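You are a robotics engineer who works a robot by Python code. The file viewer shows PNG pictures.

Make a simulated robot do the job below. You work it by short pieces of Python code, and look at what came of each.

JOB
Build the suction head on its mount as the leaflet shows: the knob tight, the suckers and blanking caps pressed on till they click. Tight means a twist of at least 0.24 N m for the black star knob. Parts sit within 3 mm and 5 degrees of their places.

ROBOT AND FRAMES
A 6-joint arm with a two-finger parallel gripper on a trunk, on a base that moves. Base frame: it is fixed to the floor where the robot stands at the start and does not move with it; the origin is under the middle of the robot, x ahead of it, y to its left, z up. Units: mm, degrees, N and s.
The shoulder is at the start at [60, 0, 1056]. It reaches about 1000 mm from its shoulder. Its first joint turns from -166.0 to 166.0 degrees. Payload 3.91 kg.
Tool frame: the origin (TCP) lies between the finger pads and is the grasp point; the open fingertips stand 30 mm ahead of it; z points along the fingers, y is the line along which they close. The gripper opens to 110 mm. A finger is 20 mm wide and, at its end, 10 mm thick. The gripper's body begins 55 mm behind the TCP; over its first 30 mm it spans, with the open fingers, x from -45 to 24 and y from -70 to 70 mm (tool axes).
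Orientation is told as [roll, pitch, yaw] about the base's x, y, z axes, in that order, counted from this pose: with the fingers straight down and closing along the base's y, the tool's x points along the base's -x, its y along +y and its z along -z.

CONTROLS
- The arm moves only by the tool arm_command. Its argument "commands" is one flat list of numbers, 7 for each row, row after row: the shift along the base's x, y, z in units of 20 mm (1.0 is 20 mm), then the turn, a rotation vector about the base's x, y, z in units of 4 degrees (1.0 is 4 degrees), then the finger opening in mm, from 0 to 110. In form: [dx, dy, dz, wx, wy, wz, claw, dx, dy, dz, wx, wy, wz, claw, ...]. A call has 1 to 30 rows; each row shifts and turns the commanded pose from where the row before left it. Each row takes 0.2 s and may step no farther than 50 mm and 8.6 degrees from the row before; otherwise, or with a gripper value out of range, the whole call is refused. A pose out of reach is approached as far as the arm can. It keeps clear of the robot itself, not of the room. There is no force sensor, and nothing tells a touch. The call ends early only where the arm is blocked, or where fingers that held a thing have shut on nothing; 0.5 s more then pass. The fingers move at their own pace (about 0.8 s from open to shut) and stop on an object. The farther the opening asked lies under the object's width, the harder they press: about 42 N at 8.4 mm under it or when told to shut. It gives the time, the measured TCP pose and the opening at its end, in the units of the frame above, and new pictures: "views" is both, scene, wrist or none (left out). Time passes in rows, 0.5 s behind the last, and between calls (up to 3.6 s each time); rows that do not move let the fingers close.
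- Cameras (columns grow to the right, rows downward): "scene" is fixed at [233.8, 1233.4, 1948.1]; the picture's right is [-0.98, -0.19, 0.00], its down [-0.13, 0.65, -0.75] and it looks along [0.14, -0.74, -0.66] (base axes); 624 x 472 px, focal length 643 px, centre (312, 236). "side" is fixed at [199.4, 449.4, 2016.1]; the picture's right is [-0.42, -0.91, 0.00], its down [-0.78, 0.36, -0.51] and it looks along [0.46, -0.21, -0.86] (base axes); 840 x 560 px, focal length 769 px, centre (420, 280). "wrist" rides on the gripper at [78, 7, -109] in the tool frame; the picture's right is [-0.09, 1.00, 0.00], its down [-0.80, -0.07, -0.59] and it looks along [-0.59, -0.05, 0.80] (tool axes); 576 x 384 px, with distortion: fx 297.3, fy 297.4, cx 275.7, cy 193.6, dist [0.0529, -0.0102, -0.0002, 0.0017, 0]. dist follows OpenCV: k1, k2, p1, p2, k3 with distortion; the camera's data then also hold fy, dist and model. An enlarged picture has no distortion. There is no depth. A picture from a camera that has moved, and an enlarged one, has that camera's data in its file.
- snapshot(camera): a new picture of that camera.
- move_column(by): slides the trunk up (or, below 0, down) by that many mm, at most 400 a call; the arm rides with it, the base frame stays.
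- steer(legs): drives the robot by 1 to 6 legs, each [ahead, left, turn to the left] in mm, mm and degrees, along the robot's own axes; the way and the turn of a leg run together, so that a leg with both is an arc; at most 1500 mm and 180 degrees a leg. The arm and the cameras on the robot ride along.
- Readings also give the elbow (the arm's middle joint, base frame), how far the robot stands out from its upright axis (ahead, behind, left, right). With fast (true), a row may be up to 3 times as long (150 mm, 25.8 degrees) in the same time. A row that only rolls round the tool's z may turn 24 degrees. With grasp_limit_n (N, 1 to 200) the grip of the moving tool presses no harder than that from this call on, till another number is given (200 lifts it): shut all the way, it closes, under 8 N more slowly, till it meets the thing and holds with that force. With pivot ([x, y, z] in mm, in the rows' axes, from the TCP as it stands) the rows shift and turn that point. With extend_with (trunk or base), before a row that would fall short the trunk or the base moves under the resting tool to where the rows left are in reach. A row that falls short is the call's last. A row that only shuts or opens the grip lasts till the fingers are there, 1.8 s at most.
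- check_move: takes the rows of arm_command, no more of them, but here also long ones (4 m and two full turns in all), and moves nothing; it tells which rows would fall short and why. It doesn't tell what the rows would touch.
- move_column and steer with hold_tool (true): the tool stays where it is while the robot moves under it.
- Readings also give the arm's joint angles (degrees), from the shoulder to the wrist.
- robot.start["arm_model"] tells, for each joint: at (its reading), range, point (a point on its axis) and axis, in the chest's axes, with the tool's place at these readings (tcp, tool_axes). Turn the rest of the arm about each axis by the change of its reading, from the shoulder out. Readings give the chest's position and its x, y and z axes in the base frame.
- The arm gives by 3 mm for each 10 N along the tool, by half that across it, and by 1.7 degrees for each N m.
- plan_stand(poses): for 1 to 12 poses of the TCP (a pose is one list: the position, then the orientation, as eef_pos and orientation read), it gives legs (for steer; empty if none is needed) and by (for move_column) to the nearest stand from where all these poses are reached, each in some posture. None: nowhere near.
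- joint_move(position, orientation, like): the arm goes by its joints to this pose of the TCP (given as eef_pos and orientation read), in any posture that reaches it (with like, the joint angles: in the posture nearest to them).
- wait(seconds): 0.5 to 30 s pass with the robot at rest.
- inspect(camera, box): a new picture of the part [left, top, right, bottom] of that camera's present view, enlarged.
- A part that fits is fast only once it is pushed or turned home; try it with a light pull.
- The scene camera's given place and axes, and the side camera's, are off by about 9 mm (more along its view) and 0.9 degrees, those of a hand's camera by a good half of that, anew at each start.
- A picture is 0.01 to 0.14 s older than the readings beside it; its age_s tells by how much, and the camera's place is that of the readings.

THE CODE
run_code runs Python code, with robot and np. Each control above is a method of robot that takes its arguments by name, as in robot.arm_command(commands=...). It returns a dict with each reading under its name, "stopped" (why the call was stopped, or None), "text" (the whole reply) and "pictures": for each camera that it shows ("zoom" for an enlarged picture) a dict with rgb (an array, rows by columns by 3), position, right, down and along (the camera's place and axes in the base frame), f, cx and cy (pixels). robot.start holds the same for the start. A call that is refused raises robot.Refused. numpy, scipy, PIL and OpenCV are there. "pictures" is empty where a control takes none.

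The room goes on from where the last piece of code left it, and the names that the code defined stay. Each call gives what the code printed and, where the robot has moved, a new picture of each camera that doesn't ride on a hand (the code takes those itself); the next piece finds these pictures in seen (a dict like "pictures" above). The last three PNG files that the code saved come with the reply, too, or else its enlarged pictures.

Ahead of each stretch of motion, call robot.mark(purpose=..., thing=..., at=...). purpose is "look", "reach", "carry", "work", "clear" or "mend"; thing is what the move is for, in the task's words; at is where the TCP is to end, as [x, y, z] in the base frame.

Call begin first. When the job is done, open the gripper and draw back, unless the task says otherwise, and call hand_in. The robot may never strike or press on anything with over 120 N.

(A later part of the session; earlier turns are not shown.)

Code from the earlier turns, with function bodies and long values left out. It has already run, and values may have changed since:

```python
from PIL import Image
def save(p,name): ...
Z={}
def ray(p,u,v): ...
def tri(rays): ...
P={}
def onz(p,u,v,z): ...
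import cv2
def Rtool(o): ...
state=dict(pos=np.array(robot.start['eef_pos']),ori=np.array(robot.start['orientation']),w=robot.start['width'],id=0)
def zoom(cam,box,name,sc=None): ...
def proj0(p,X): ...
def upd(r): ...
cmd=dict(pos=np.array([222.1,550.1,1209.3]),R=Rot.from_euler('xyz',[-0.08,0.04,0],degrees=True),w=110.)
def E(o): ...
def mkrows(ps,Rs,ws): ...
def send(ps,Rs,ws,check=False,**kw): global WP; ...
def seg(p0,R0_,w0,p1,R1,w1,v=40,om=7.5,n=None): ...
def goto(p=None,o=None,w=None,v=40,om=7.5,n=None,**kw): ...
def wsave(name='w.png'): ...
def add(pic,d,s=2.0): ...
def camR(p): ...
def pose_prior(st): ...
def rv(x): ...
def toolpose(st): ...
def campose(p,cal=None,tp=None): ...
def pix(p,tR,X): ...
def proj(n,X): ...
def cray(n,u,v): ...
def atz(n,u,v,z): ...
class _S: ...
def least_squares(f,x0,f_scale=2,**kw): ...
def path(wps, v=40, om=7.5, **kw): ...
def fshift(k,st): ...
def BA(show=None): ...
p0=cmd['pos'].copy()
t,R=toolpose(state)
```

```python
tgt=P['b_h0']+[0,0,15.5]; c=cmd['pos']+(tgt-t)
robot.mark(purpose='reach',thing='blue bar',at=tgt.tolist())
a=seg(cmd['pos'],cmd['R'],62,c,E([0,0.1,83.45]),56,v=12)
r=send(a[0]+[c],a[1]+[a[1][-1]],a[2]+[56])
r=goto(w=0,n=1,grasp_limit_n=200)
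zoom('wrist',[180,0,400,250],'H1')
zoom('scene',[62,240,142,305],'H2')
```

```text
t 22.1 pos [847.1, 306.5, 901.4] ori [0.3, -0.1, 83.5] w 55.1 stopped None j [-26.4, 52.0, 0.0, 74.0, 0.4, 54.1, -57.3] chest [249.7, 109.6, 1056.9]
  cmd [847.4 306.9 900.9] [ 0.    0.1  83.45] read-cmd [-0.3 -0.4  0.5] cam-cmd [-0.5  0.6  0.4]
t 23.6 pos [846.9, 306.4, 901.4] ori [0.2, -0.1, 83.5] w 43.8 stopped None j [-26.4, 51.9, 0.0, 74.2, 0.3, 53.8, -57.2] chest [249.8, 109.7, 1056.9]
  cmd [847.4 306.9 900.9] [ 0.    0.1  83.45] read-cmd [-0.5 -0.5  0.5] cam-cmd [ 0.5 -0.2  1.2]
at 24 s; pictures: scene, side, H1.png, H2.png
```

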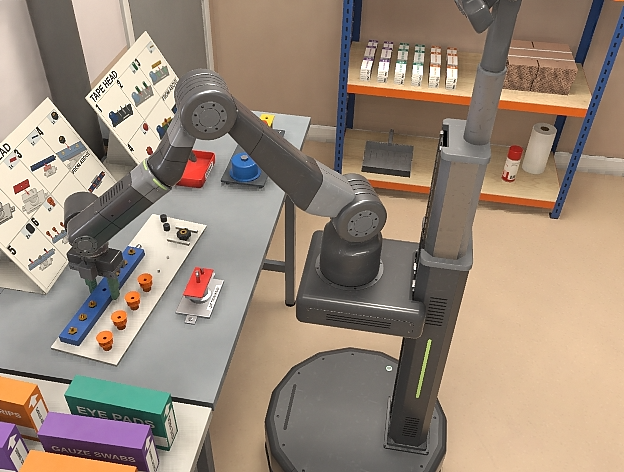

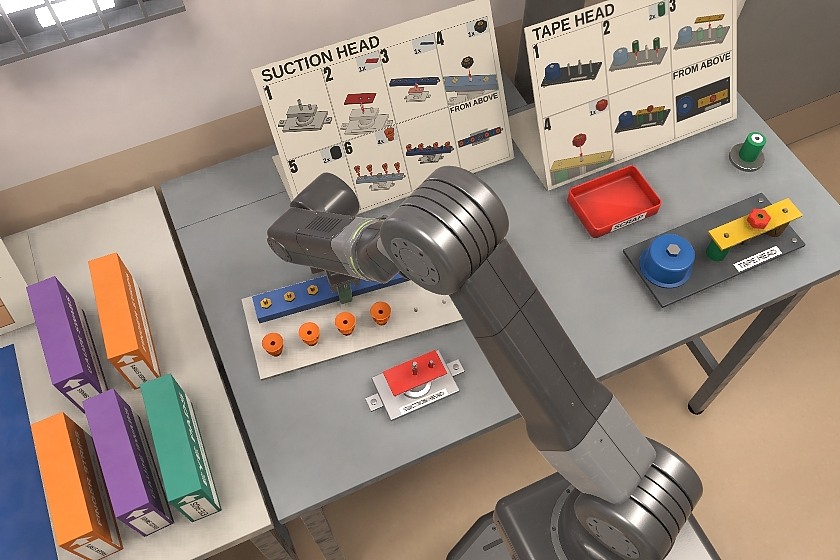

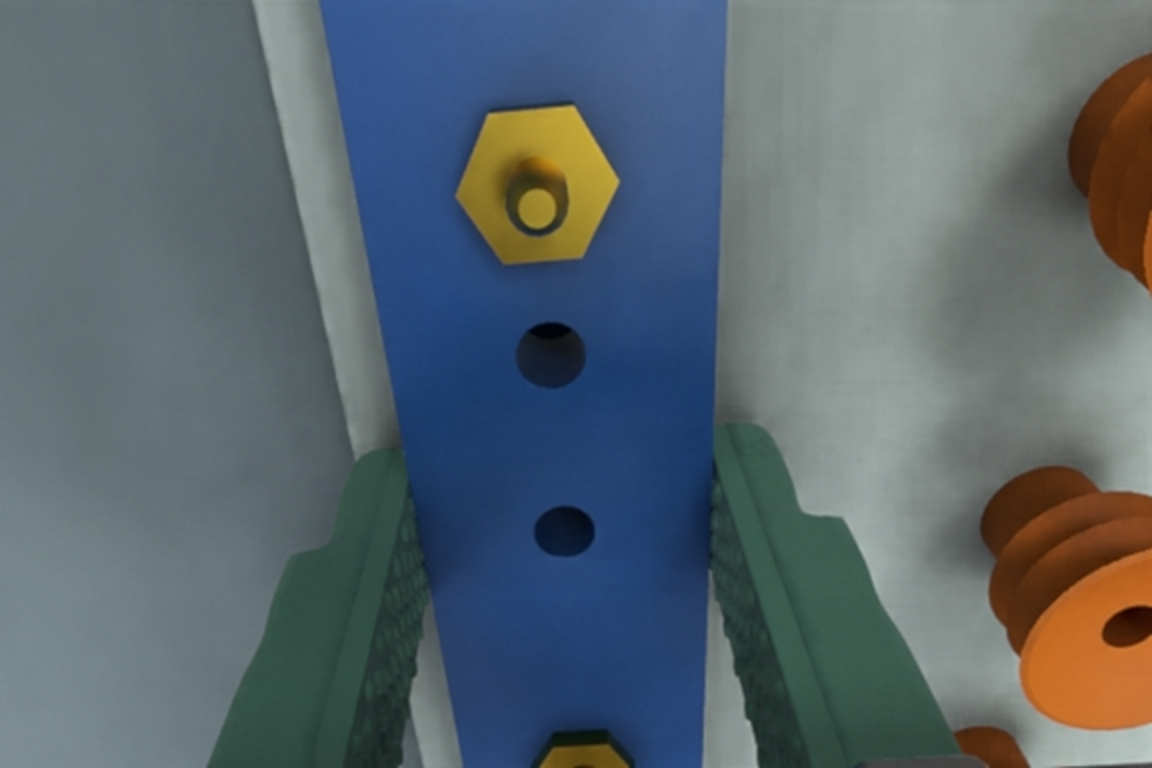

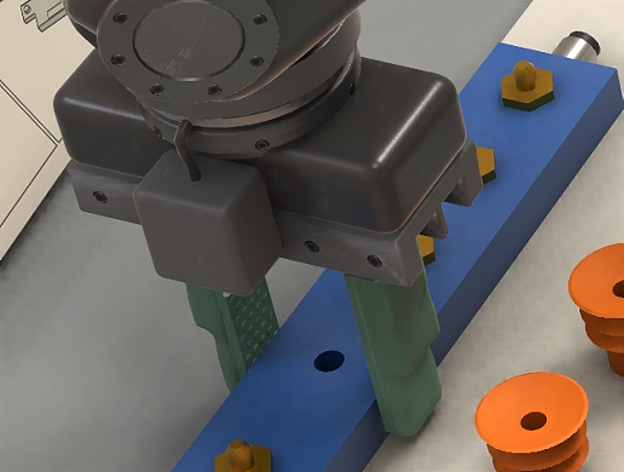

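```python
robot.mark(purpose='carry',thing='blue bar',at=[635.3,265.6,988])
p0=cmd['pos'].copy()
r=path([(p0+[0,0,50],[0,0,83.5],0,18),([795,296,997],[0,0,85.5],0),([660,270,1002],[0,0.1,89.5],0),([635.6,266.3,989],[0,0.2,90.0],0,12)],v=30)
zoom('wrist',[180,0,400,250],'I1')
zoom('scene',[140,220,250,335],'I2')
zoom('side',[300,310,490,425],'I3')
```

```text
t 27.4 pos [635.7, 264.8, 989.9] ori [-0.1, 0.0, 90.0] w 43.8 stopped None j [-35.8, 22.8, 0.0, 109.0, 0.0, 48.1, -54.3] chest [249.1, 110.2, 1055.7]
  cmd [635.6 266.3 989. ] [ 0.   0.2 90. ] read-cmd [ 0.1 -1.5  0.9] cam-cmd [ 1.8  0.8 -0.9]
at 27 s; pictures: scene, side, I1.png, I2.png, I3.png
```

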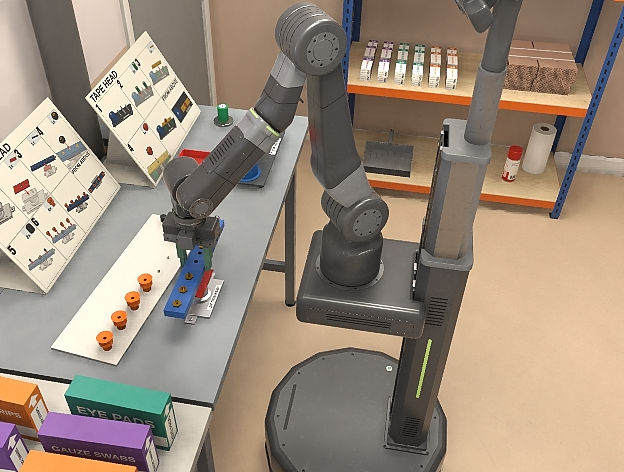

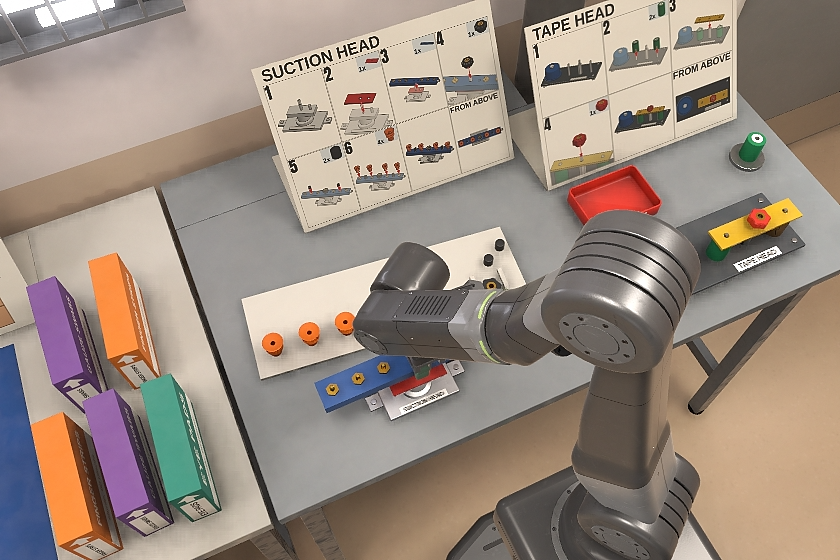

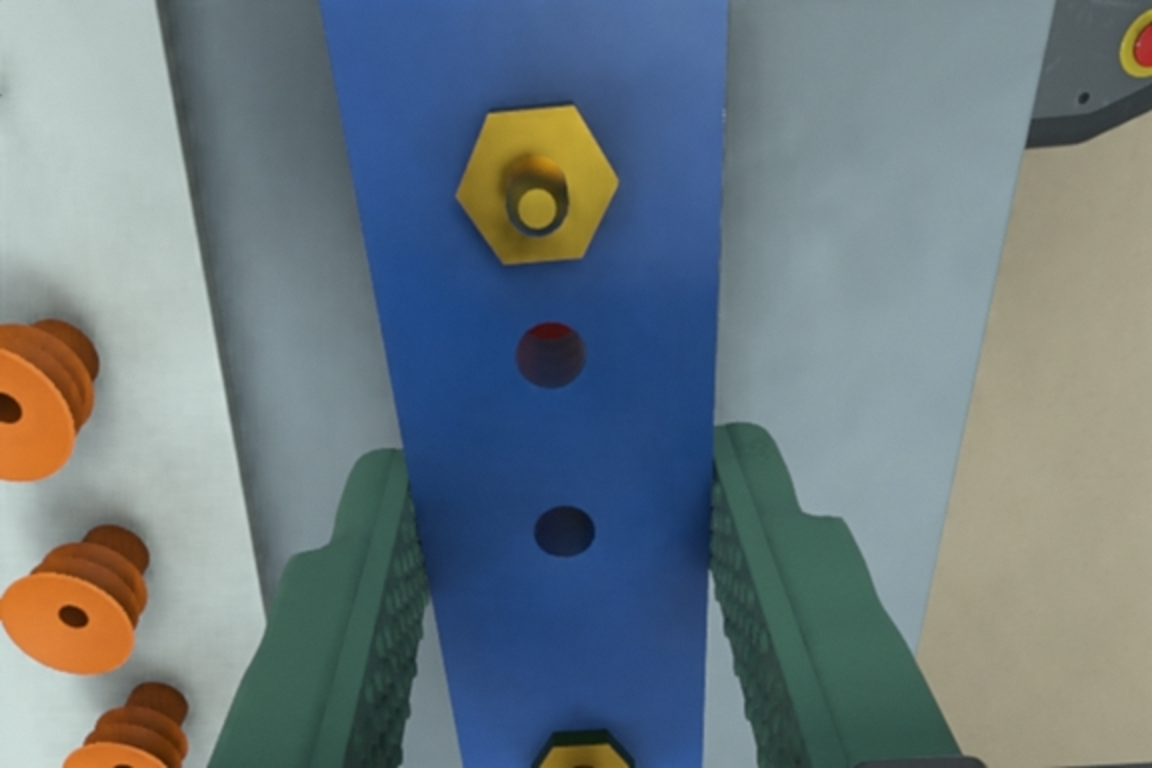

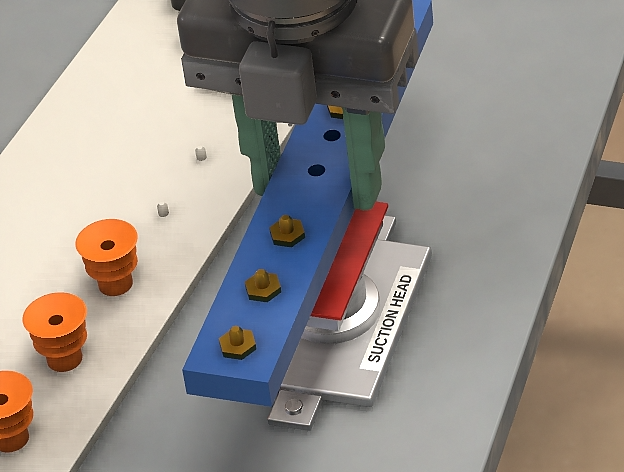

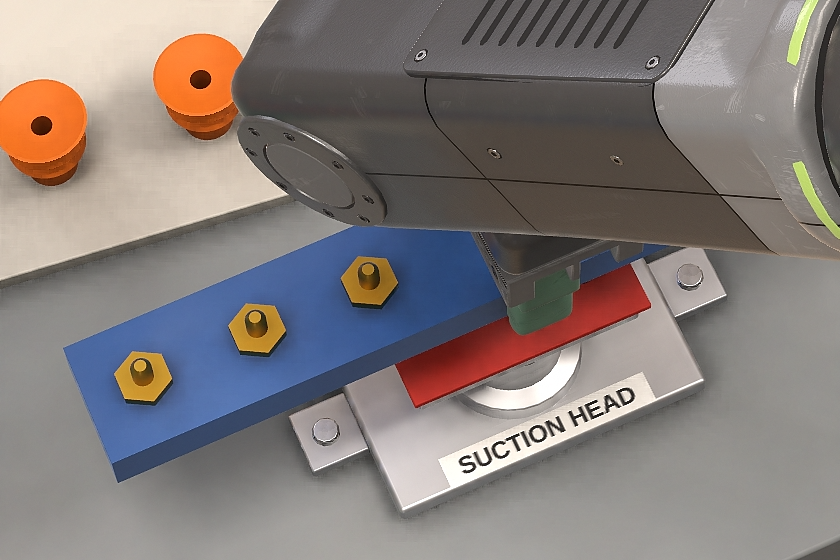

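```python
zoom('wrist',[50,95,200,260],'I4')
zoom('scene',[158,240,228,322],'I5')
zoom('side',[310,355,400,415],'I6')
```

```text
at 27 s; pictures: I4.png, I5.png, I6.png
```

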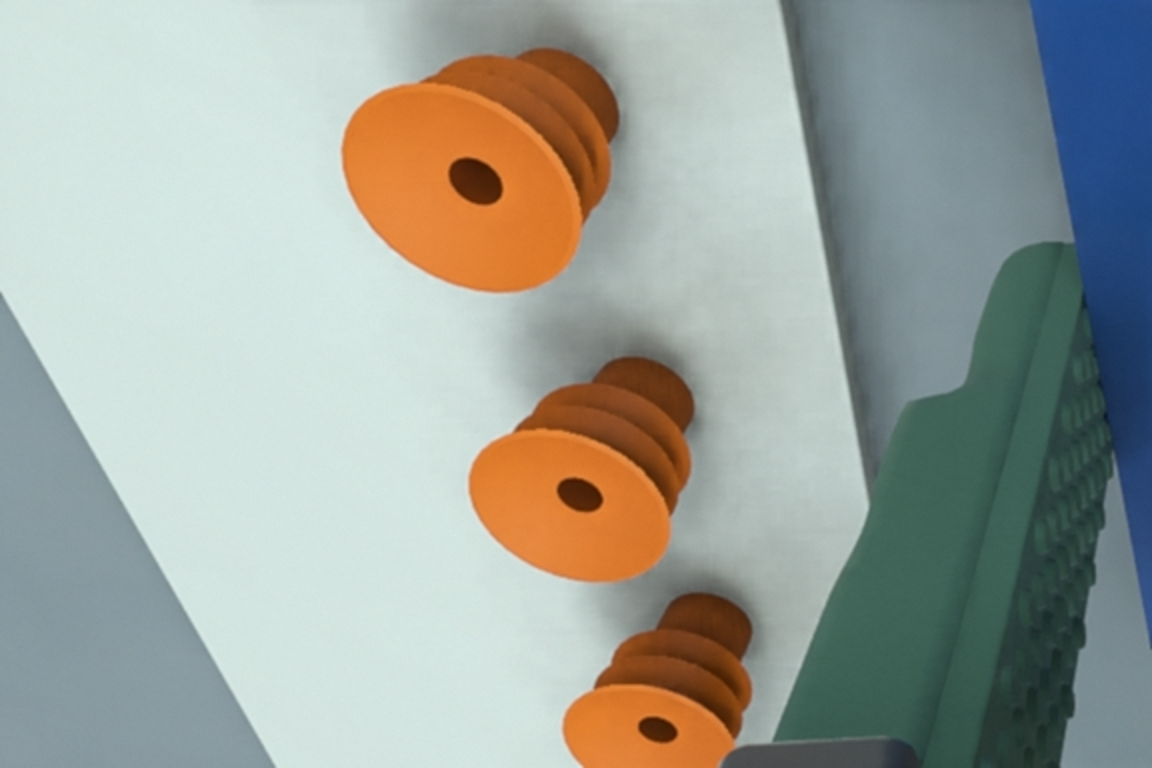

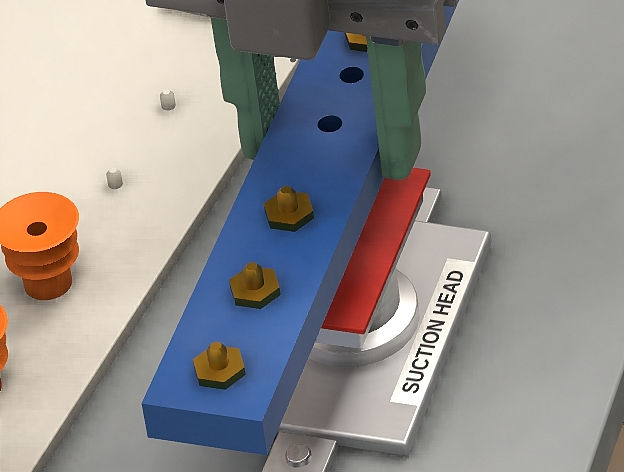

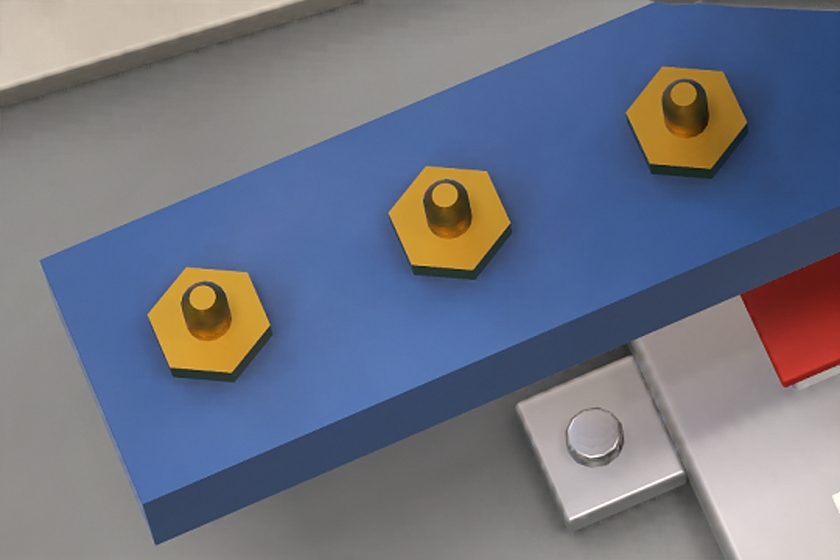

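```python
add('I4',{'su4h':(475.5,181),'su3h':(580,495),'su2h':(657.5,729.5)},1.5)
add('I1',{'B:h0':(564.5,531.5),'B:h1':(551,355)},1.2)
add('I5',{'B:h0':(329.7,123.7),'B:h1':(351.5,75),'B:n3':(286,190),'B:n2':(252,266.5),'B:n1':(216.5,346),'B:FL':(142,404),'B:NL':(263,421)},1.0)
add('I6',{'B:n3':(683.5,94),'B:n2':(445,195),'B:n1':(203,298),'B:FL':(40,261),'B:NL':(143,505)},1.2)
add('H2',{'B:h0':(329,361),'B:n3':(237,443)},1.0)
for k,v in {'B:h0':[0,0,15],'B:h1':[28,0,15],'B:n3':[-50,0,2],'B:n2':[-90,0,2],'B:n1':[-130,0,2],'B:FL':[-150,-22,15],'B:NL':[-150,22,15]}.items(): P[k]=np.array(v,float)
BA(['B:','stud','pin','m_'])
t,R=toolpose(state)
for a,b in(('B:h0','stud'),('B:h1','pin')): print(a,(t+R@(P[a]+[0,0,18])-P[b]).round(2))
for k in ['B:h0','B:h1','B:n3','B:n2','B:n1','B:FL','B:NL']: print(k,(t+R@P[k]).round(2))
```

```text
cost 124.5 608 270
wrist [-1.18 -4.31  6.08  0.35  0.28 -0.23] [0.27 0.26 0.31 0.07 0.09 0.08]
scene [ 0.59  3.64  0.62 -0.46  1.24 -1.3 ] [1.67 1.62 1.76 0.07 0.06 0.06]
side [-3.27 -3.18 -7.42  0.6  -0.01  0.32] [1.58 1.91 1.99 0.09 0.1  0.07]
pose 0 [ 1.02  0.15 -0.49 -0.    0.   -0.  ] est-cmd 
pose 1 [-0.65  0.14 -0.13 -0.   -0.    0.  ] est-cmd 
pose 2 [ 0.22  0.02 -0.04  0.01 -0.02 -0.  ] est-cmd [ 0.5 -0.8 -0.8]
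pose 3 [ 1.65  0.06 -0.35 -0.01  0.02 -0.04] est-cmd [-0.  -0.3 -0.7]
pose 4 [-0.34 -0.24  0.66  0.01 -0.    0.02] est-cmd [-0.1 -0.6 -0.1]
pose 6 [ 0.97 -0.28  0.26 -0.02  0.05  0.  ] est-cmd [-0.7 -0.7 -0.5]
pose 7 [-0.74  0.34  0.2   0.   -0.03  0.02] est-cmd [ 0.  -1.1 -0.6]
pose 8 [-0.34 -0.08  0.19  0.01 -0.01 -0.  ] est-cmd [-0.1 -0.6  0.9]
pose 10 [-0.43 -0.46 -0.74 -0.01  0.01 -0.  ] est-cmd [-0.2 -1.4 -0. ]
pose 13 [-0.66  0.05  0.28  0.01  0.    0.01] est-cmd [ 0.2 -0.4  0.2]
pose 12 [ 0.32  0.43 -0.17  0.   -0.   -0.  ] est-cmd [0.3 0.  0.6]
stud [635.3 265.4 945.6] [0.3 0.2 0.5]
studb [635.3 265.5 909.1] [0.3 0.3 0.5]
pin [635.3 237.4 926.4] [0.4 0.3 0.6]
m_FL [654.2 307.  909.1] [0.3 0.3 0.5]
m_NL [616.9 307.1 909.1] [0.3 0.3 0.5]
m_NR [616.7 224.  909. ] [0.3 0.3 0.5]
m_FR [653.8 223.7 909. ] [0.3 0.3 0.5]
B:h0 [ 1.5  0.3 15.4] [0.3 0.2 0.5]
B:h1 [29.5  0.3 15.1] [0.3 0.2 0.6]
B:n3 [-48.7   0.7   1.9] [0.4 0.4 0.8]
B:n2 [-88.6   0.7   2.1] [0.4 0.4 0.8]
B:n1 [-128.6    0.9    1.9] [0.4 0.4 0.8]
B:FL [-148.6  -21.1   15. ] [0.4 0.5 0.8]
B:NL [-148.5   23.    14.8] [0.4 0.4 0.8]
OUT ('g_NL', 'c1', 190, 409, 1.2) [-3.2 -0.7]
B:h0 [ 0.28 -0.94 10.22]
B:h1 [ 0.26 -0.95 29.75]
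B:h0 [635.57 264.46 973.85]
B:h1 [635.57 236.43 974.16]
B:n3 [635.1  314.64 987.27]
B:n2 [635.03 354.55 987.07]
B:n1 [634.78 394.52 987.2 ]
B:FL [656.77 414.58 974.08]
B:NL [612.69 414.41 974.24]
at 27 s; pictures: none, as the robot has not moved
```

```python
p0=cmd['pos']+[-0.3,0.8,0]
robot.mark(purpose='carry',thing='blue bar',at=[635.5,266.8,945.5])
r=path([(p0+[0,0,-4],[0,0.2,89.8],0,4),(p0+[0,0,-20],[0,0.2,89.8],0,4)])
zoom('wrist',[180,0,400,250],'J1',1)
zoom('scene',[158,246,228,328],'J2')
t,R=toolpose(state)
for k in ['B:h0','B:h1','B:FL','B:NL']: print(k,proj('J2',t+R@P[k]).round(1))
```

```text
t 28.9 pos [634.9, 266.1, 969.2] ori [-0.1, -0.1, 90.0] w 43.8 stopped None j [-35.9, 25.2, 0.0, 110.1, 0.0, 44.5, -54.2] chest [249.1, 110.3, 1055.7]
  cmd [635.3 267.1 969. ] [-0.   0.2 89.8] read-cmd [-0.4 -1.   0.2] cam-cmd [0.9 0.9 0.3]
B:h0 [334.5 129.7]
B:h1 [356.1  80.2]
B:FL [149.5 409.6]
B:NL [269.3 426.5]
at 29 s; pictures: scene, side, J1.png, J2.png
```

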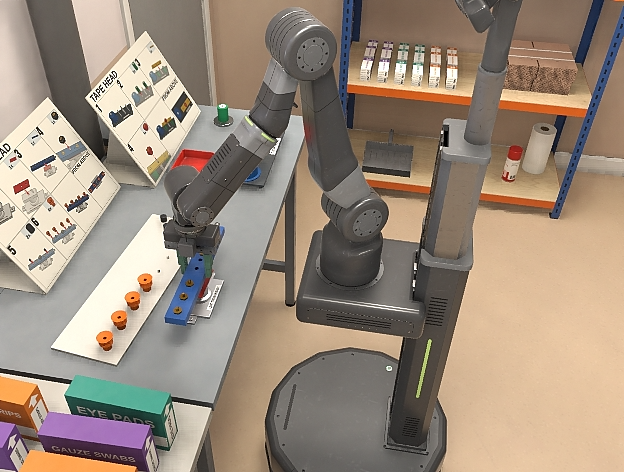

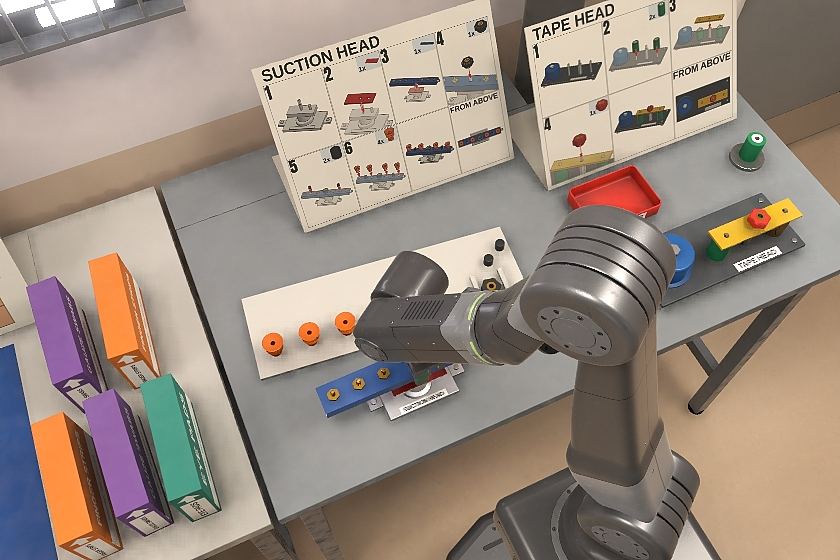

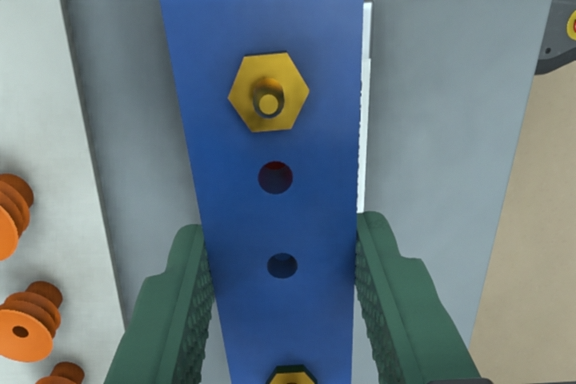

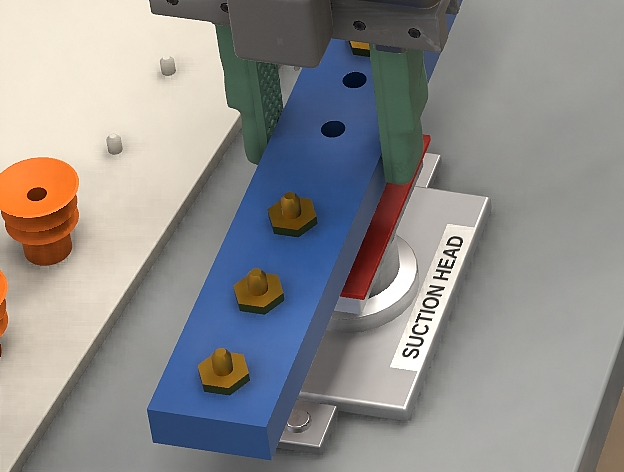

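```python
r=goto(cmd['pos']+[-0.3,0,-24.3],[0,0.2,89.8],v=6)
zoom('wrist',[200,50,380,200],'K1')
zoom('scene',[158,252,228,334],'K2')
t,R=toolpose(state)
for k in ['B:h0','B:h1','B:FL','B:NL']: print(k,proj('K2',t+R@P[k]).round(1),(t+R@P[k]).round(1))
```

```text
t 30.4 pos [635.4, 266.3, 944.7] ori [0.0, -0.1, 90.1] w 43.8 stopped None j [-35.9, 28.4, 0.0, 111.2, 0.2, 40.4, -54.4] chest [249.0, 110.4, 1055.8]
  cmd [635.  267.1 944.7] [-0.   0.2 89.8] read-cmd [ 0.4 -0.8  0. ] cam-cmd [0.8 0.  2.3]
B:h0 [340.4 137.9] [635.3 265.2 930.4]
B:h1 [361.7  88.4] [635.3 237.2 930.7]
B:FL [158.  418.1] [656.4 415.3 930.9]
B:NL [276.4 434.8] [612.4 415.2 931.2]
at 30 s; pictures: scene, side, K1.png, K2.png
```

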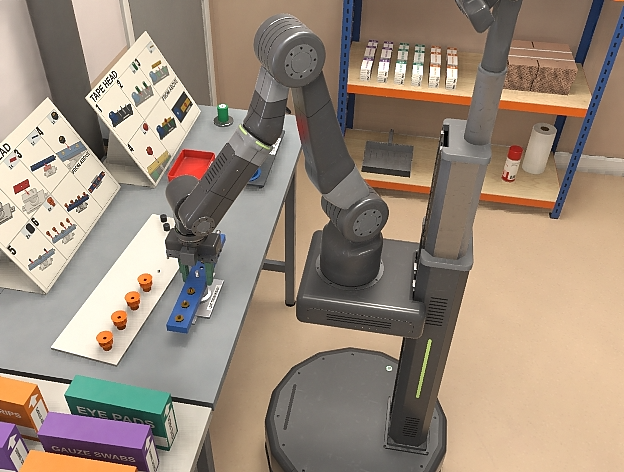

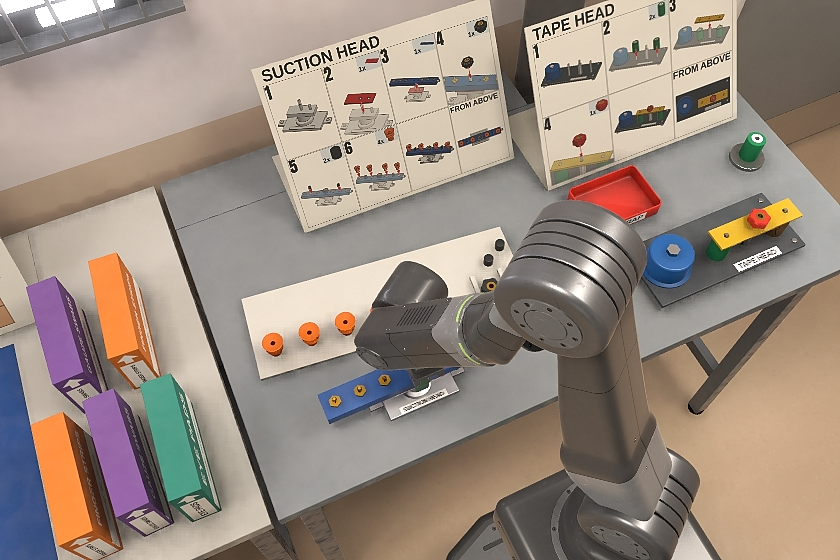

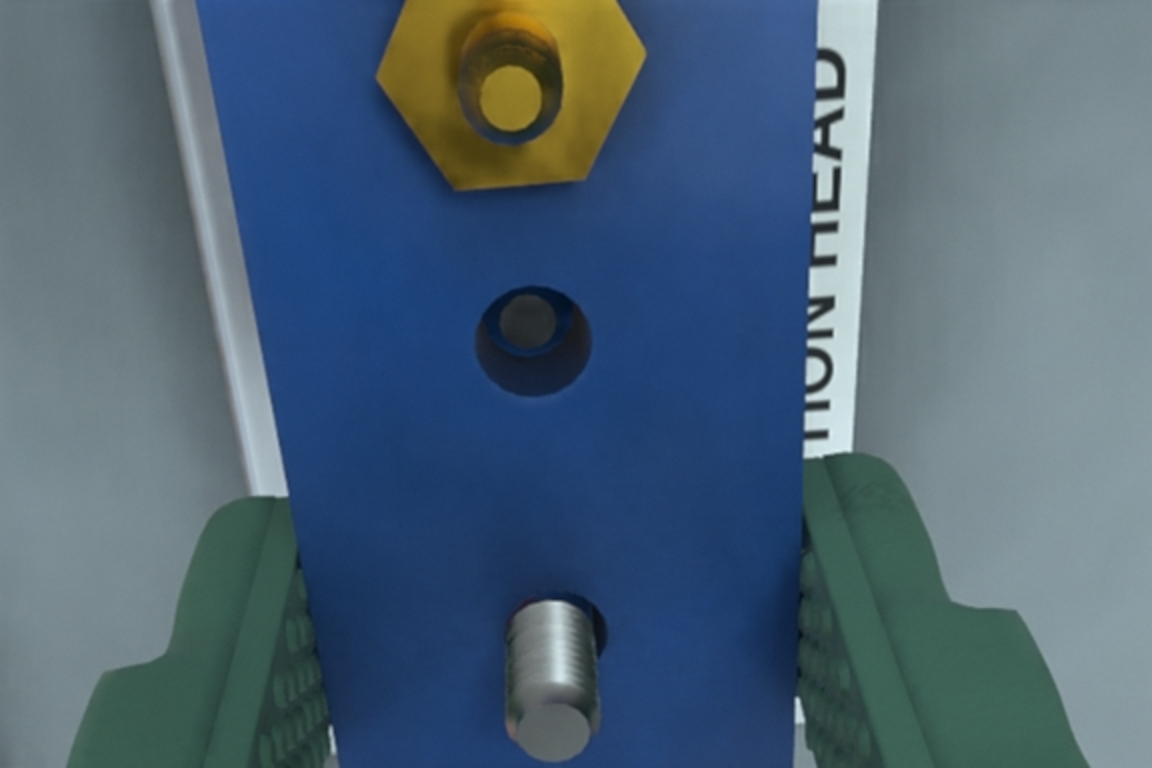

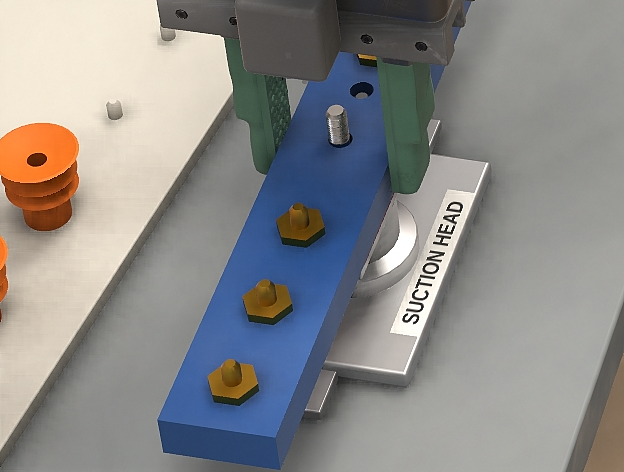

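```python
add('K1',{'stud':(553,732),'pin':(528,321)},1.5)
add('K2',{'B:h1':(361.5,90.3),'B:FL':(158,420),'B:NL':(276.5,437),'B:n3':(298.5,207),'B:n2':(265,283),'B:n1':(231,362)},1.0)
BA(['stud','pin','knob','cap','su'])
t,R=toolpose(state); BARPOSE=(t.copy(),R.copy())
for k in ['B:h0','B:h1','B:n3','B:n2','B:n1','B:FL','B:NL']: print(k,(t+R@P[k]).round(2))
kz=P['knob'][2]
for u,v in [(455,172),(635,200),(742,390),(670,545),(490,538),(365,330),(552,316),(604,380)]:
    d=atz('B2',u,v,kz)-P['knob']; print(np.hypot(*d[:2]).round(1),np.degrees(np.arctan2(d[1],d[0])).round(1))
def topview(n,c,z,half=25,res=12,name='top.png'):
    g=np.arange(-half*res,half*res)/res
    Y,X=np.meshgrid(-g,-g)
    uv=proj(n,np.stack([c[0]+X,c[1]+Y,np.full_like(X,z)],-1))/Z[n]['sc']-0.5
    im=cv2.remap(Z[n]['rgb'].astype('uint8'),uv[...,0].astype('f4'),uv[...,1].astype('f4'),cv2.INTER_CUBIC)
    cv2.drawMarker(im,(half*res,half*res),(255,0,0),cv2.MARKER_CROSS,20,1)
    if name: Image.fromarray(im).save(name)
    return im
Image.fromarray(np.hstack([topview('B2',P['knob'],kz,name=None),topview('s1',P['knob'],kz,name=None)])).save('top.png')
```

```text
cost 126.6 630 276
wrist [-1.24 -4.29  6.1   0.35  0.29 -0.24] [0.26 0.25 0.3  0.07 0.09 0.07]
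scene [ 0.52  3.72  0.46 -0.47  1.24 -1.29] [1.65 1.6  1.75 0.07 0.06 0.06]
side [-3.08 -3.15 -7.4   0.59 -0.    0.33] [1.52 1.88 1.96 0.09 0.09 0.07]
pose 0 [ 1.06  0.12 -0.46 -0.    0.   -0.  ] est-cmd 
pose 1 [-0.64  0.13 -0.12 -0.   -0.    0.  ] est-cmd 
pose 2 [ 0.29  0.01 -0.05  0.01 -0.02 -0.  ] est-cmd [ 0.6 -0.9 -0.8]
pose 3 [ 1.7   0.07 -0.35 -0.01  0.02 -0.04] est-cmd [ 0.  -0.3 -0.7]
pose 4 [-0.29 -0.24  0.67  0.01 -0.    0.02] est-cmd [-0.1 -0.6 -0.1]
pose 6 [ 1.01 -0.3   0.25 -0.02  0.05  0.  ] est-cmd [-0.7 -0.7 -0.5]
pose 7 [-0.7   0.32  0.19  0.   -0.03  0.02] est-cmd [ 0.  -1.2 -0.6]
pose 8 [-0.31 -0.09  0.18  0.01 -0.01 -0.  ] est-cmd [-0.  -0.7  0.9]
pose 10 [-0.36 -0.45 -0.76 -0.01  0.01 -0.  ] est-cmd [-0.1 -1.4 -0. ]
pose 13 [-0.67 -0.08  0.44  0.01  0.01  0.01] est-cmd [ 0.2 -0.5  0.4]
pose 12 [ 0.34  0.29 -0.06  0.   -0.   -0.  ] est-cmd [ 0.3 -0.1  0.8]
pose 15 [-0.26  0.33 -0.22  0.   -0.   -0.01] est-cmd [ 0.3 -0.1  0.9]
cap1 [807.7  25.2 883.2] [0.6 0.8 1. ]
cap2 [788.1  57.5 883.7] [0.6 0.7 1. ]
knob [734.4  80.2 887.7] [0.4 0.4 0.6]
stud [635.5 265.4 945.4] [0.2 0.2 0.4]
studb [635.5 265.5 909. ] [0.2 0.2 0.5]
pin [635.4 237.4 926.4] [0.3 0.2 0.5]
su1 [782.4 448.2 901.7] [0.6 0.5 0.6]
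su2 [775.5 388.9 901.6] [0.6 0.5 0.6]
su3 [768.5 329.3 901.6] [0.5 0.3 0.5]
su4 [761.9 269.7 901.6] [0.5 0.3 0.6]
su4h [761.8 269.5 898.4] [0.3 0.2 0.4]
su3h [768.6 329.1 898.4] [0.3 0.3 0.4]
su2h [775.6 388.9 898.5] [0.4 0.4 0.5]
su1h [782.4 448.3 898.5] [0.5 0.5 0.5]
OUT ('g_NL', 'c1', 190, 409, 1.2) [-3.2 -0.7]
B:h0 [635.   265.69 930.03]
B:h1 [635.03 237.67 930.19]
B:n3 [634.69 315.81 943.4 ]
B:n2 [634.6  355.74 943.37]
B:n1 [634.26 395.73 943.78]
B:FL [656.3  415.81 930.43]
B:NL [612.23 415.63 930.63]
15.8 -168.1
16.3 138.0
16.1 79.0
16.3 21.5
16.5 -36.7
15.6 -106.6
4.3 162.1
4.4 73.7
at 30 s; pictures: top.png
```

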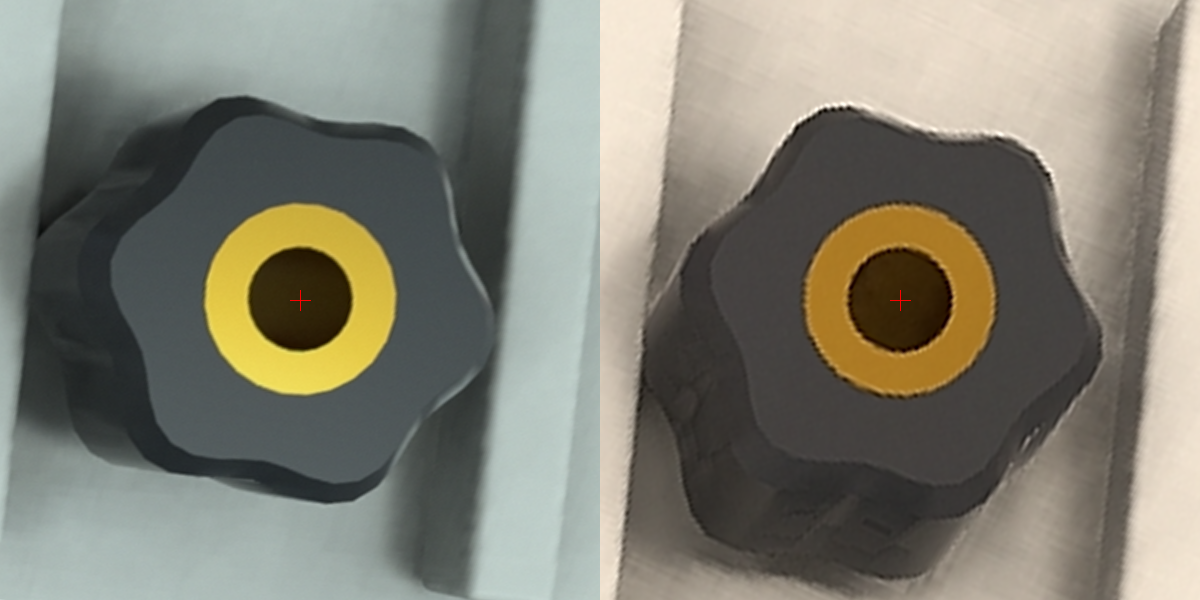

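```python
robot.mark(purpose='clear',thing='blue bar',at=[635,266,992])
r=goto(w=56,n=1)
p0=cmd['pos'].copy()
robot.mark(purpose='reach',thing='black star knob',at=[734.4,80.2,932])
r=path([(p0+[0,0,42],[0,0.2,90],56,22),([670,205,998],[0,0.2,108],50),([724,100,968],[0,0.2,132],50),([734.3,80.6,932],[0,0.2,137],50,22)])
zoom('wrist',[200,90,380,210],'L1')
zoom('side',[305,340,525,435],'L2')
wsave()
```

```text
t 31.2 pos [635.0, 265.2, 945.3] ori [0.0, -0.1, 90.1] w 55.8 stopped None j [-35.8, 28.4, 0.0, 111.3, 0.2, 40.3, -54.3] chest [248.9, 110.2, 1055.7]
  cmd [635.  267.1 944.7] [-0.   0.2 89.8] read-cmd [-0.  -1.9  0.6] cam-cmd [-0.8  0.   1.7]
t 33.9 pos [734.7, 79.2, 931.2] ori [-0.1, 0.1, 136.9] w 50.0 stopped None j [-4.6, 35.8, 0.0, 101.0, 0.0, 43.0, -132.4] chest [249.5, 109.6, 1056.2]
  cmd [734.3  80.6 932. ] [  0.    0.2 137. ] read-cmd [ 0.4 -1.4 -0.8] cam-cmd [-0.9 -0.5  1. ]
at 34 s; pictures: scene, side, L1.png, L2.png, w.png
```

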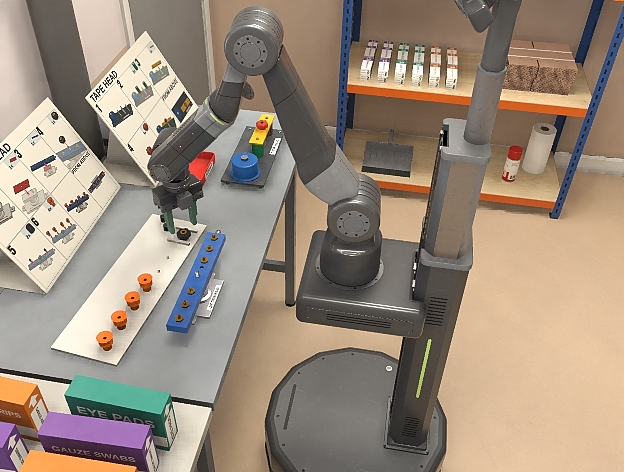

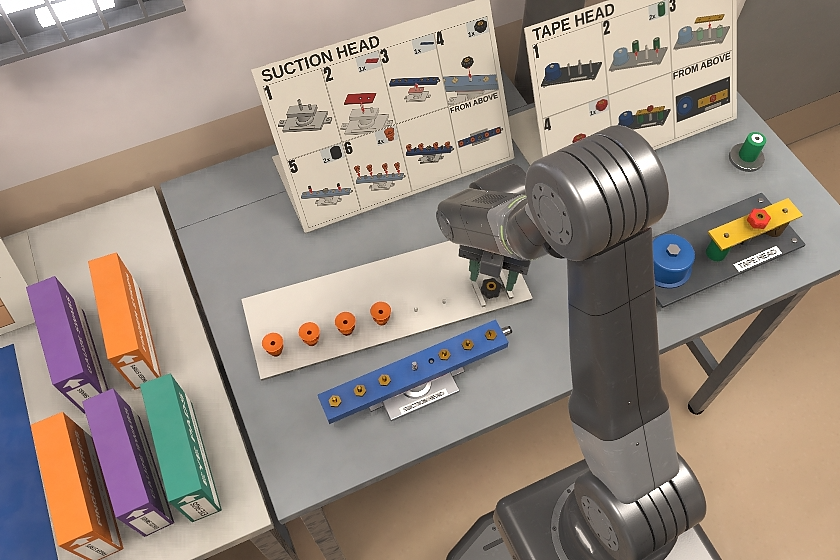

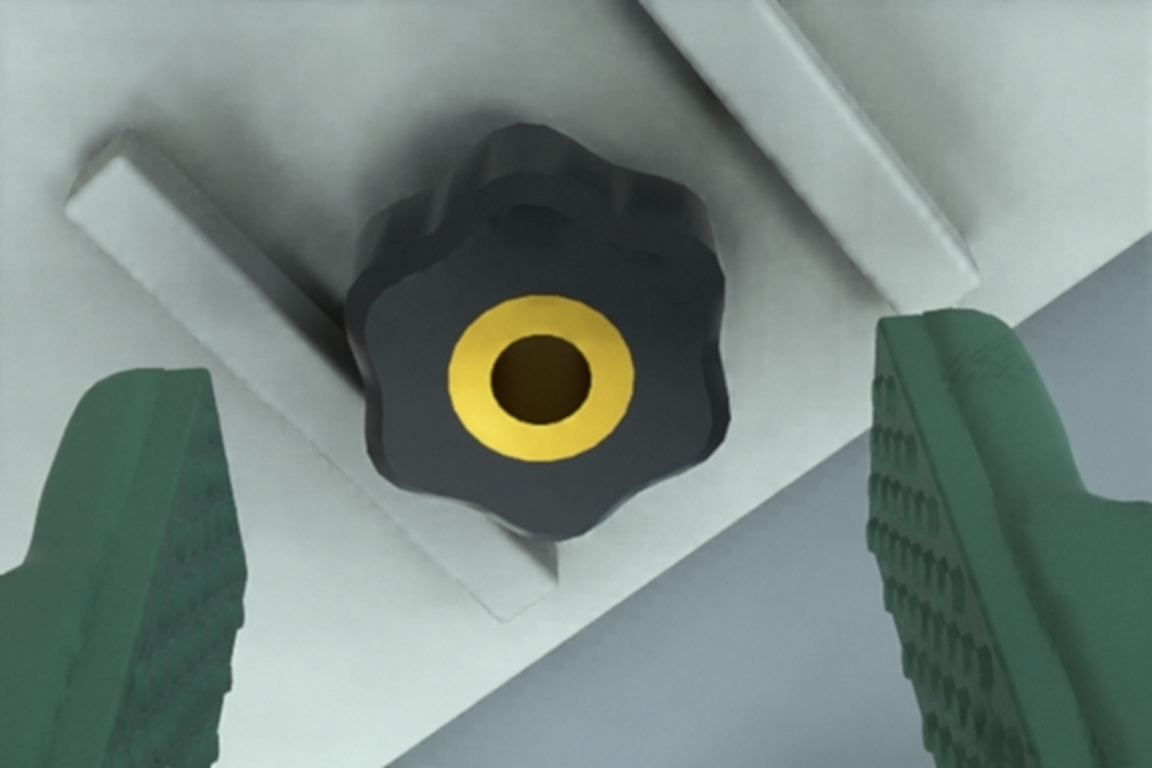

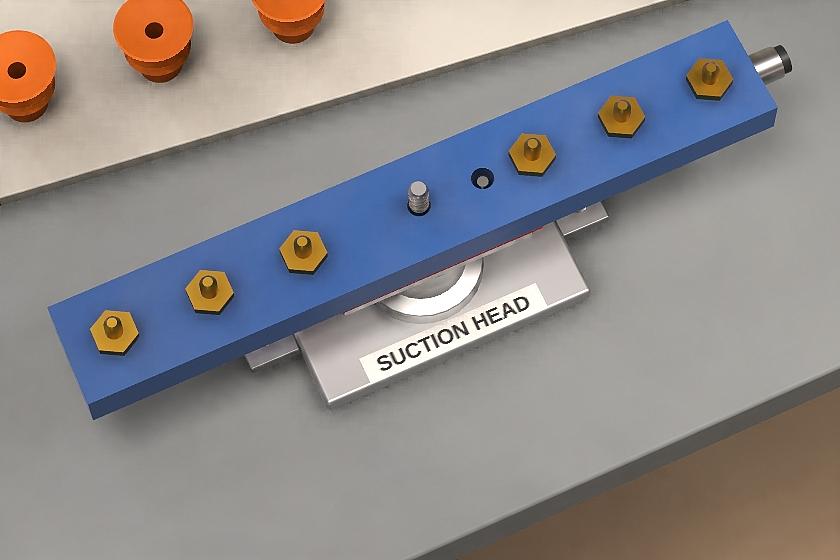

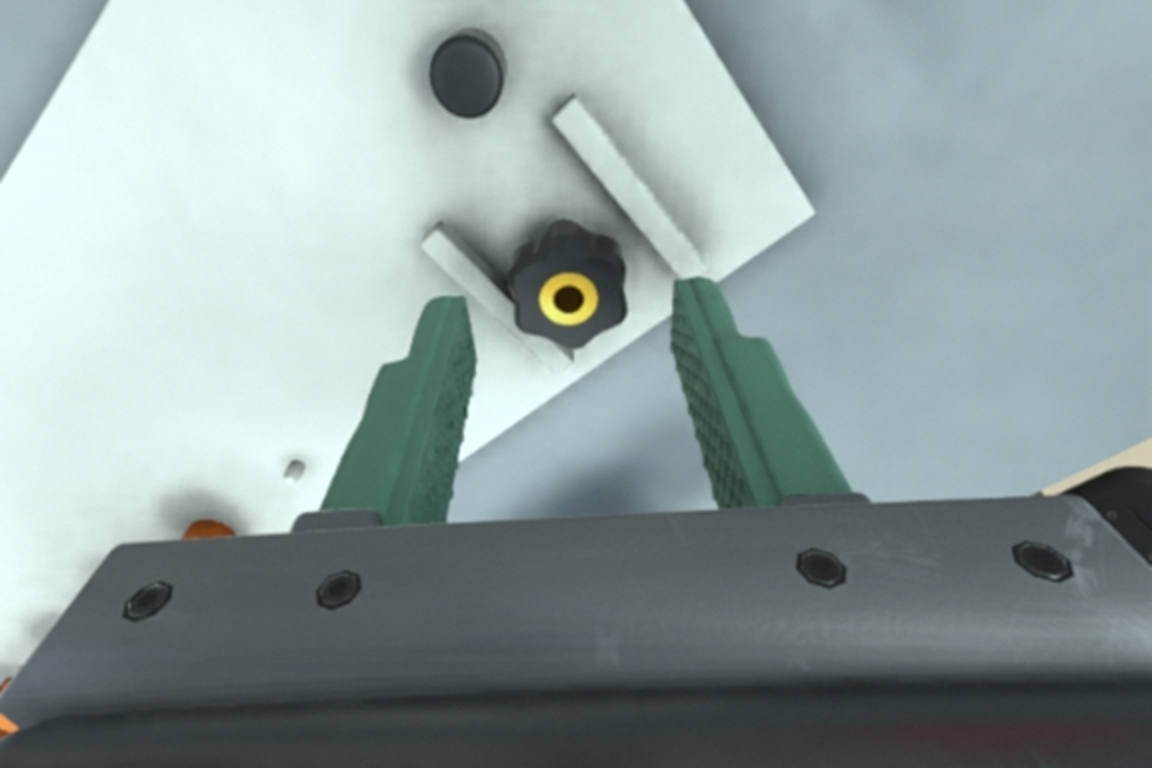

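```python
zoom('wrist',[185,5,281,69],'L3',1)
zoom('wrist',[350,70,446,134],'L4',1)
zoom('scene',[155,200,215,248],'L5')
```

```text
at 34 s; pictures: L3.png, L4.png, L5.png
```

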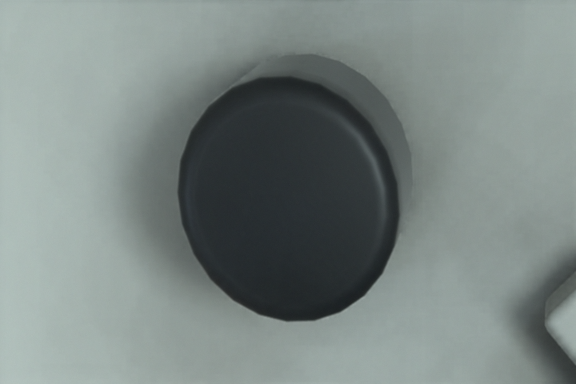

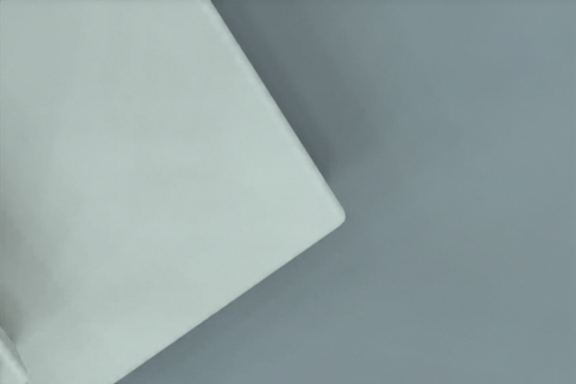

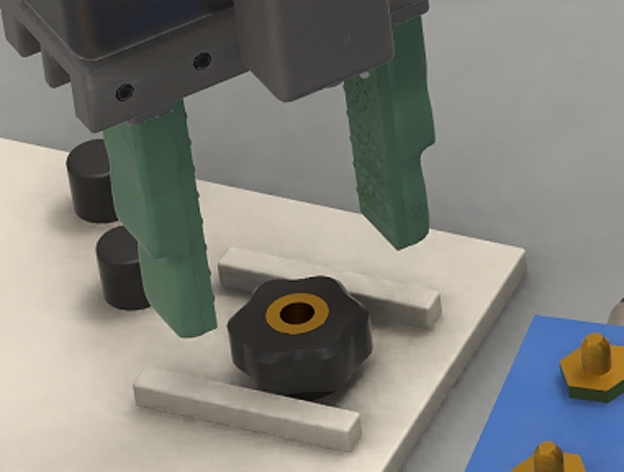

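```python
add('L1',{'knob':(541.5,379.5),'T:L+':(208,368),'T:L-':(248,580),'T:R+':(878,317)},1.5)
add('L3',{'cap2':(287,204)},2); add('L4',{'tray_NR':(348,219)},2)
add('L5',{'T:L-':(217,328),'T:R-':(396,251),'T:R+':(359,211),'knob':(297,313)},1.5)
BA(['stud','knob','cap'])
t,R=toolpose(state); print(t,R.T@(P['knob']-t))
print(R.T@(atz('L1',541.5,379.5,P['knob'][2])-t), np.linalg.norm(atz('L1',448,378,P['knob'][2])-atz('L1',635,378,P['knob'][2])))
```

```text
cost 131.2 656 282
wrist [-1.27 -4.3   6.21  0.35  0.3  -0.22] [0.25 0.23 0.27 0.06 0.09 0.07]
scene [ 1.36  4.07  1.17 -0.45  1.26 -1.33] [1.56 1.5  1.66 0.06 0.06 0.06]
side [-2.79 -3.27 -7.26  0.61  0.01  0.3 ] [1.49 1.79 1.87 0.09 0.09 0.07]
pose 0 [ 0.87  0.17 -0.48 -0.    0.   -0.  ] est-cmd 
pose 1 [-0.53  0.16 -0.15 -0.   -0.    0.  ] est-cmd 
pose 2 [ 0.23  0.02 -0.02  0.01 -0.02 -0.  ] est-cmd [ 0.5 -0.8 -0.7]
pose 3 [ 1.59  0.04 -0.38 -0.01  0.01 -0.05] est-cmd [-0.1 -0.3 -0.7]
pose 4 [-0.41 -0.27  0.66  0.01 -0.    0.02] est-cmd [-0.2 -0.7 -0.1]
pose 6 [ 0.96 -0.29  0.26 -0.01  0.05  0.  ] est-cmd [-0.7 -0.7 -0.5]
pose 7 [-0.76  0.33  0.19  0.   -0.03  0.02] est-cmd [-0.  -1.2 -0.6]
pose 8 [-0.36 -0.08  0.18  0.01 -0.01 -0.  ] est-cmd [-0.1 -0.7  0.9]
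pose 10 [-0.47 -0.54 -0.79 -0.01  0.01 -0.  ] est-cmd [-0.2 -1.4 -0.1]
pose 13 [-0.79 -0.1   0.43  0.01  0.01  0.01] est-cmd [ 0.1 -0.5  0.4]
pose 12 [ 0.25  0.25 -0.08  0.   -0.   -0.  ] est-cmd [ 0.2 -0.2  0.7]
pose 15 [-0.38  0.32 -0.25  0.   -0.   -0.01] est-cmd [ 0.2 -0.1  0.9]
pose 17 [ 0.74  0.1   0.08  0.   -0.   -0.  ] est-cmd [ 0.5 -0.9  0.1]
cap1 [807.5  25.1 883.1] [0.6 0.7 1. ]
cap2 [788.   57.2 883.3] [0.3 0.3 0.5]
knob [734.2  80.3 887.9] [0.3 0.3 0.4]
stud [635.4 265.3 945.3] [0.2 0.2 0.4]
studb [635.4 265.5 909. ] [0.2 0.2 0.4]
OUT ('g_NL', 'c1', 190, 409, 1.2) [-3.3 -0.7]
[734.76160244  79.68411823 932.13711673] [-8.97502551e-01 -1.96815565e-02  4.42713683e+01]
[-0.88390917 -0.11198774 44.27153811] 16.060167755550314
at 34 s; pictures: none, as the robot has not moved
```

```python
def blob(n,maskf,seed=None,fill=True):
    im=Z[n]['rgb'].astype(float); m=maskf(im[...,0],im[...,1],im[...,2]).astype('uint8')
    m=cv2.morphologyEx(m,cv2.MORPH_OPEN,np.ones((3,3),'uint8'))
    cs,_=cv2.findContours(m,cv2.RETR_EXTERNAL,cv2.CHAIN_APPROX_NONE); cs=[c for c in cs if len(c)>30]
    s=Z[n]['sc']
    c=max(cs,key=cv2.contourArea) if seed is None else min(cs,key=lambda c:np.linalg.norm(c[:,0].mean(0)*s-seed))
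    return (c[:,0]+0.5)*s
brass=lambda r,g,b:(r-b>45)&(g>b+25)&(g>0.6*r)
def circ_on(n,uv,p0,nrm):
    X=[]
    for u,v in uv:
        o,d=cray(n,u,v); X.append(o+d*((p0-o)@nrm)/(d@nrm))
    X=np.array(X); a=np.cross(nrm,[0,1,0]);a/=np.linalg.norm(a);b=np.cross(nrm,a)
    q=np.stack([(X-p0)@a,(X-p0)@b],1); w=np.ones(len(q))
    for i in range(8):
        s=np.linalg.lstsq(np.c_[2*q,np.ones(len(q))]*w[:,None],(q**2).sum(1)*w,rcond=None)[0]; rad=np.sqrt(s[2]+s[0]**2+s[1]**2)
        e=np.linalg.norm(q-s[:2],axis=1)-rad; w=1/np.sqrt(1+(e/0.12)**2)
    return p0+a*s[0]+b*s[1],rad,float(np.median(abs(e)))
print(circ_on('L1',blob('L1',brass),P['knob'],np.array([0,0,1.])))
tgt=P['knob']+[0,0,19.7]; c=cmd['pos']+(tgt-t)
robot.mark(purpose='reach',thing='black star knob',at=tgt.tolist())
r=goto(c,w=44,v=10)
zoom('wrist',[200,110,380,230],'M1')
t,R=toolpose(state)
for z in (19,19.7,20.4):
    c_,rad,e=circ_on('M1',blob('M1',brass),t+R@[0,0,z],-R[:,2]); print((R.T@(c_-t)).round(2),round(rad,3),round(e,3))
zoom('scene',[155,205,215,253],'M2')
```

```text
(array([734.27722597,  80.45626618, 887.86369684]), np.float64(7.982337961481764), 0.03809475480363833)
t 35.2 pos [733.3, 79.5, 907.9] ori [0.0, 0.0, 137.0] w 43.9 stopped None j [-4.7, 38.7, 0.0, 101.8, 0.0, 39.4, -132.4] chest [249.4, 109.6, 1056.1]
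  cmd [733.8  81.2 907.4] [  0.    0.2 137. ] read-cmd [-0.5 -1.7  0.5] cam-cmd [-0.5 -0.4  0.4]
[ 0.5  -1.29 19.  ] 7.102 0.644
[ 0.06 -1.31 19.7 ] 7.141 0.65
[-0.38 -1.34 20.4 ] 7.18 0.656
at 35 s; pictures: scene, side, M1.png, M2.png
```

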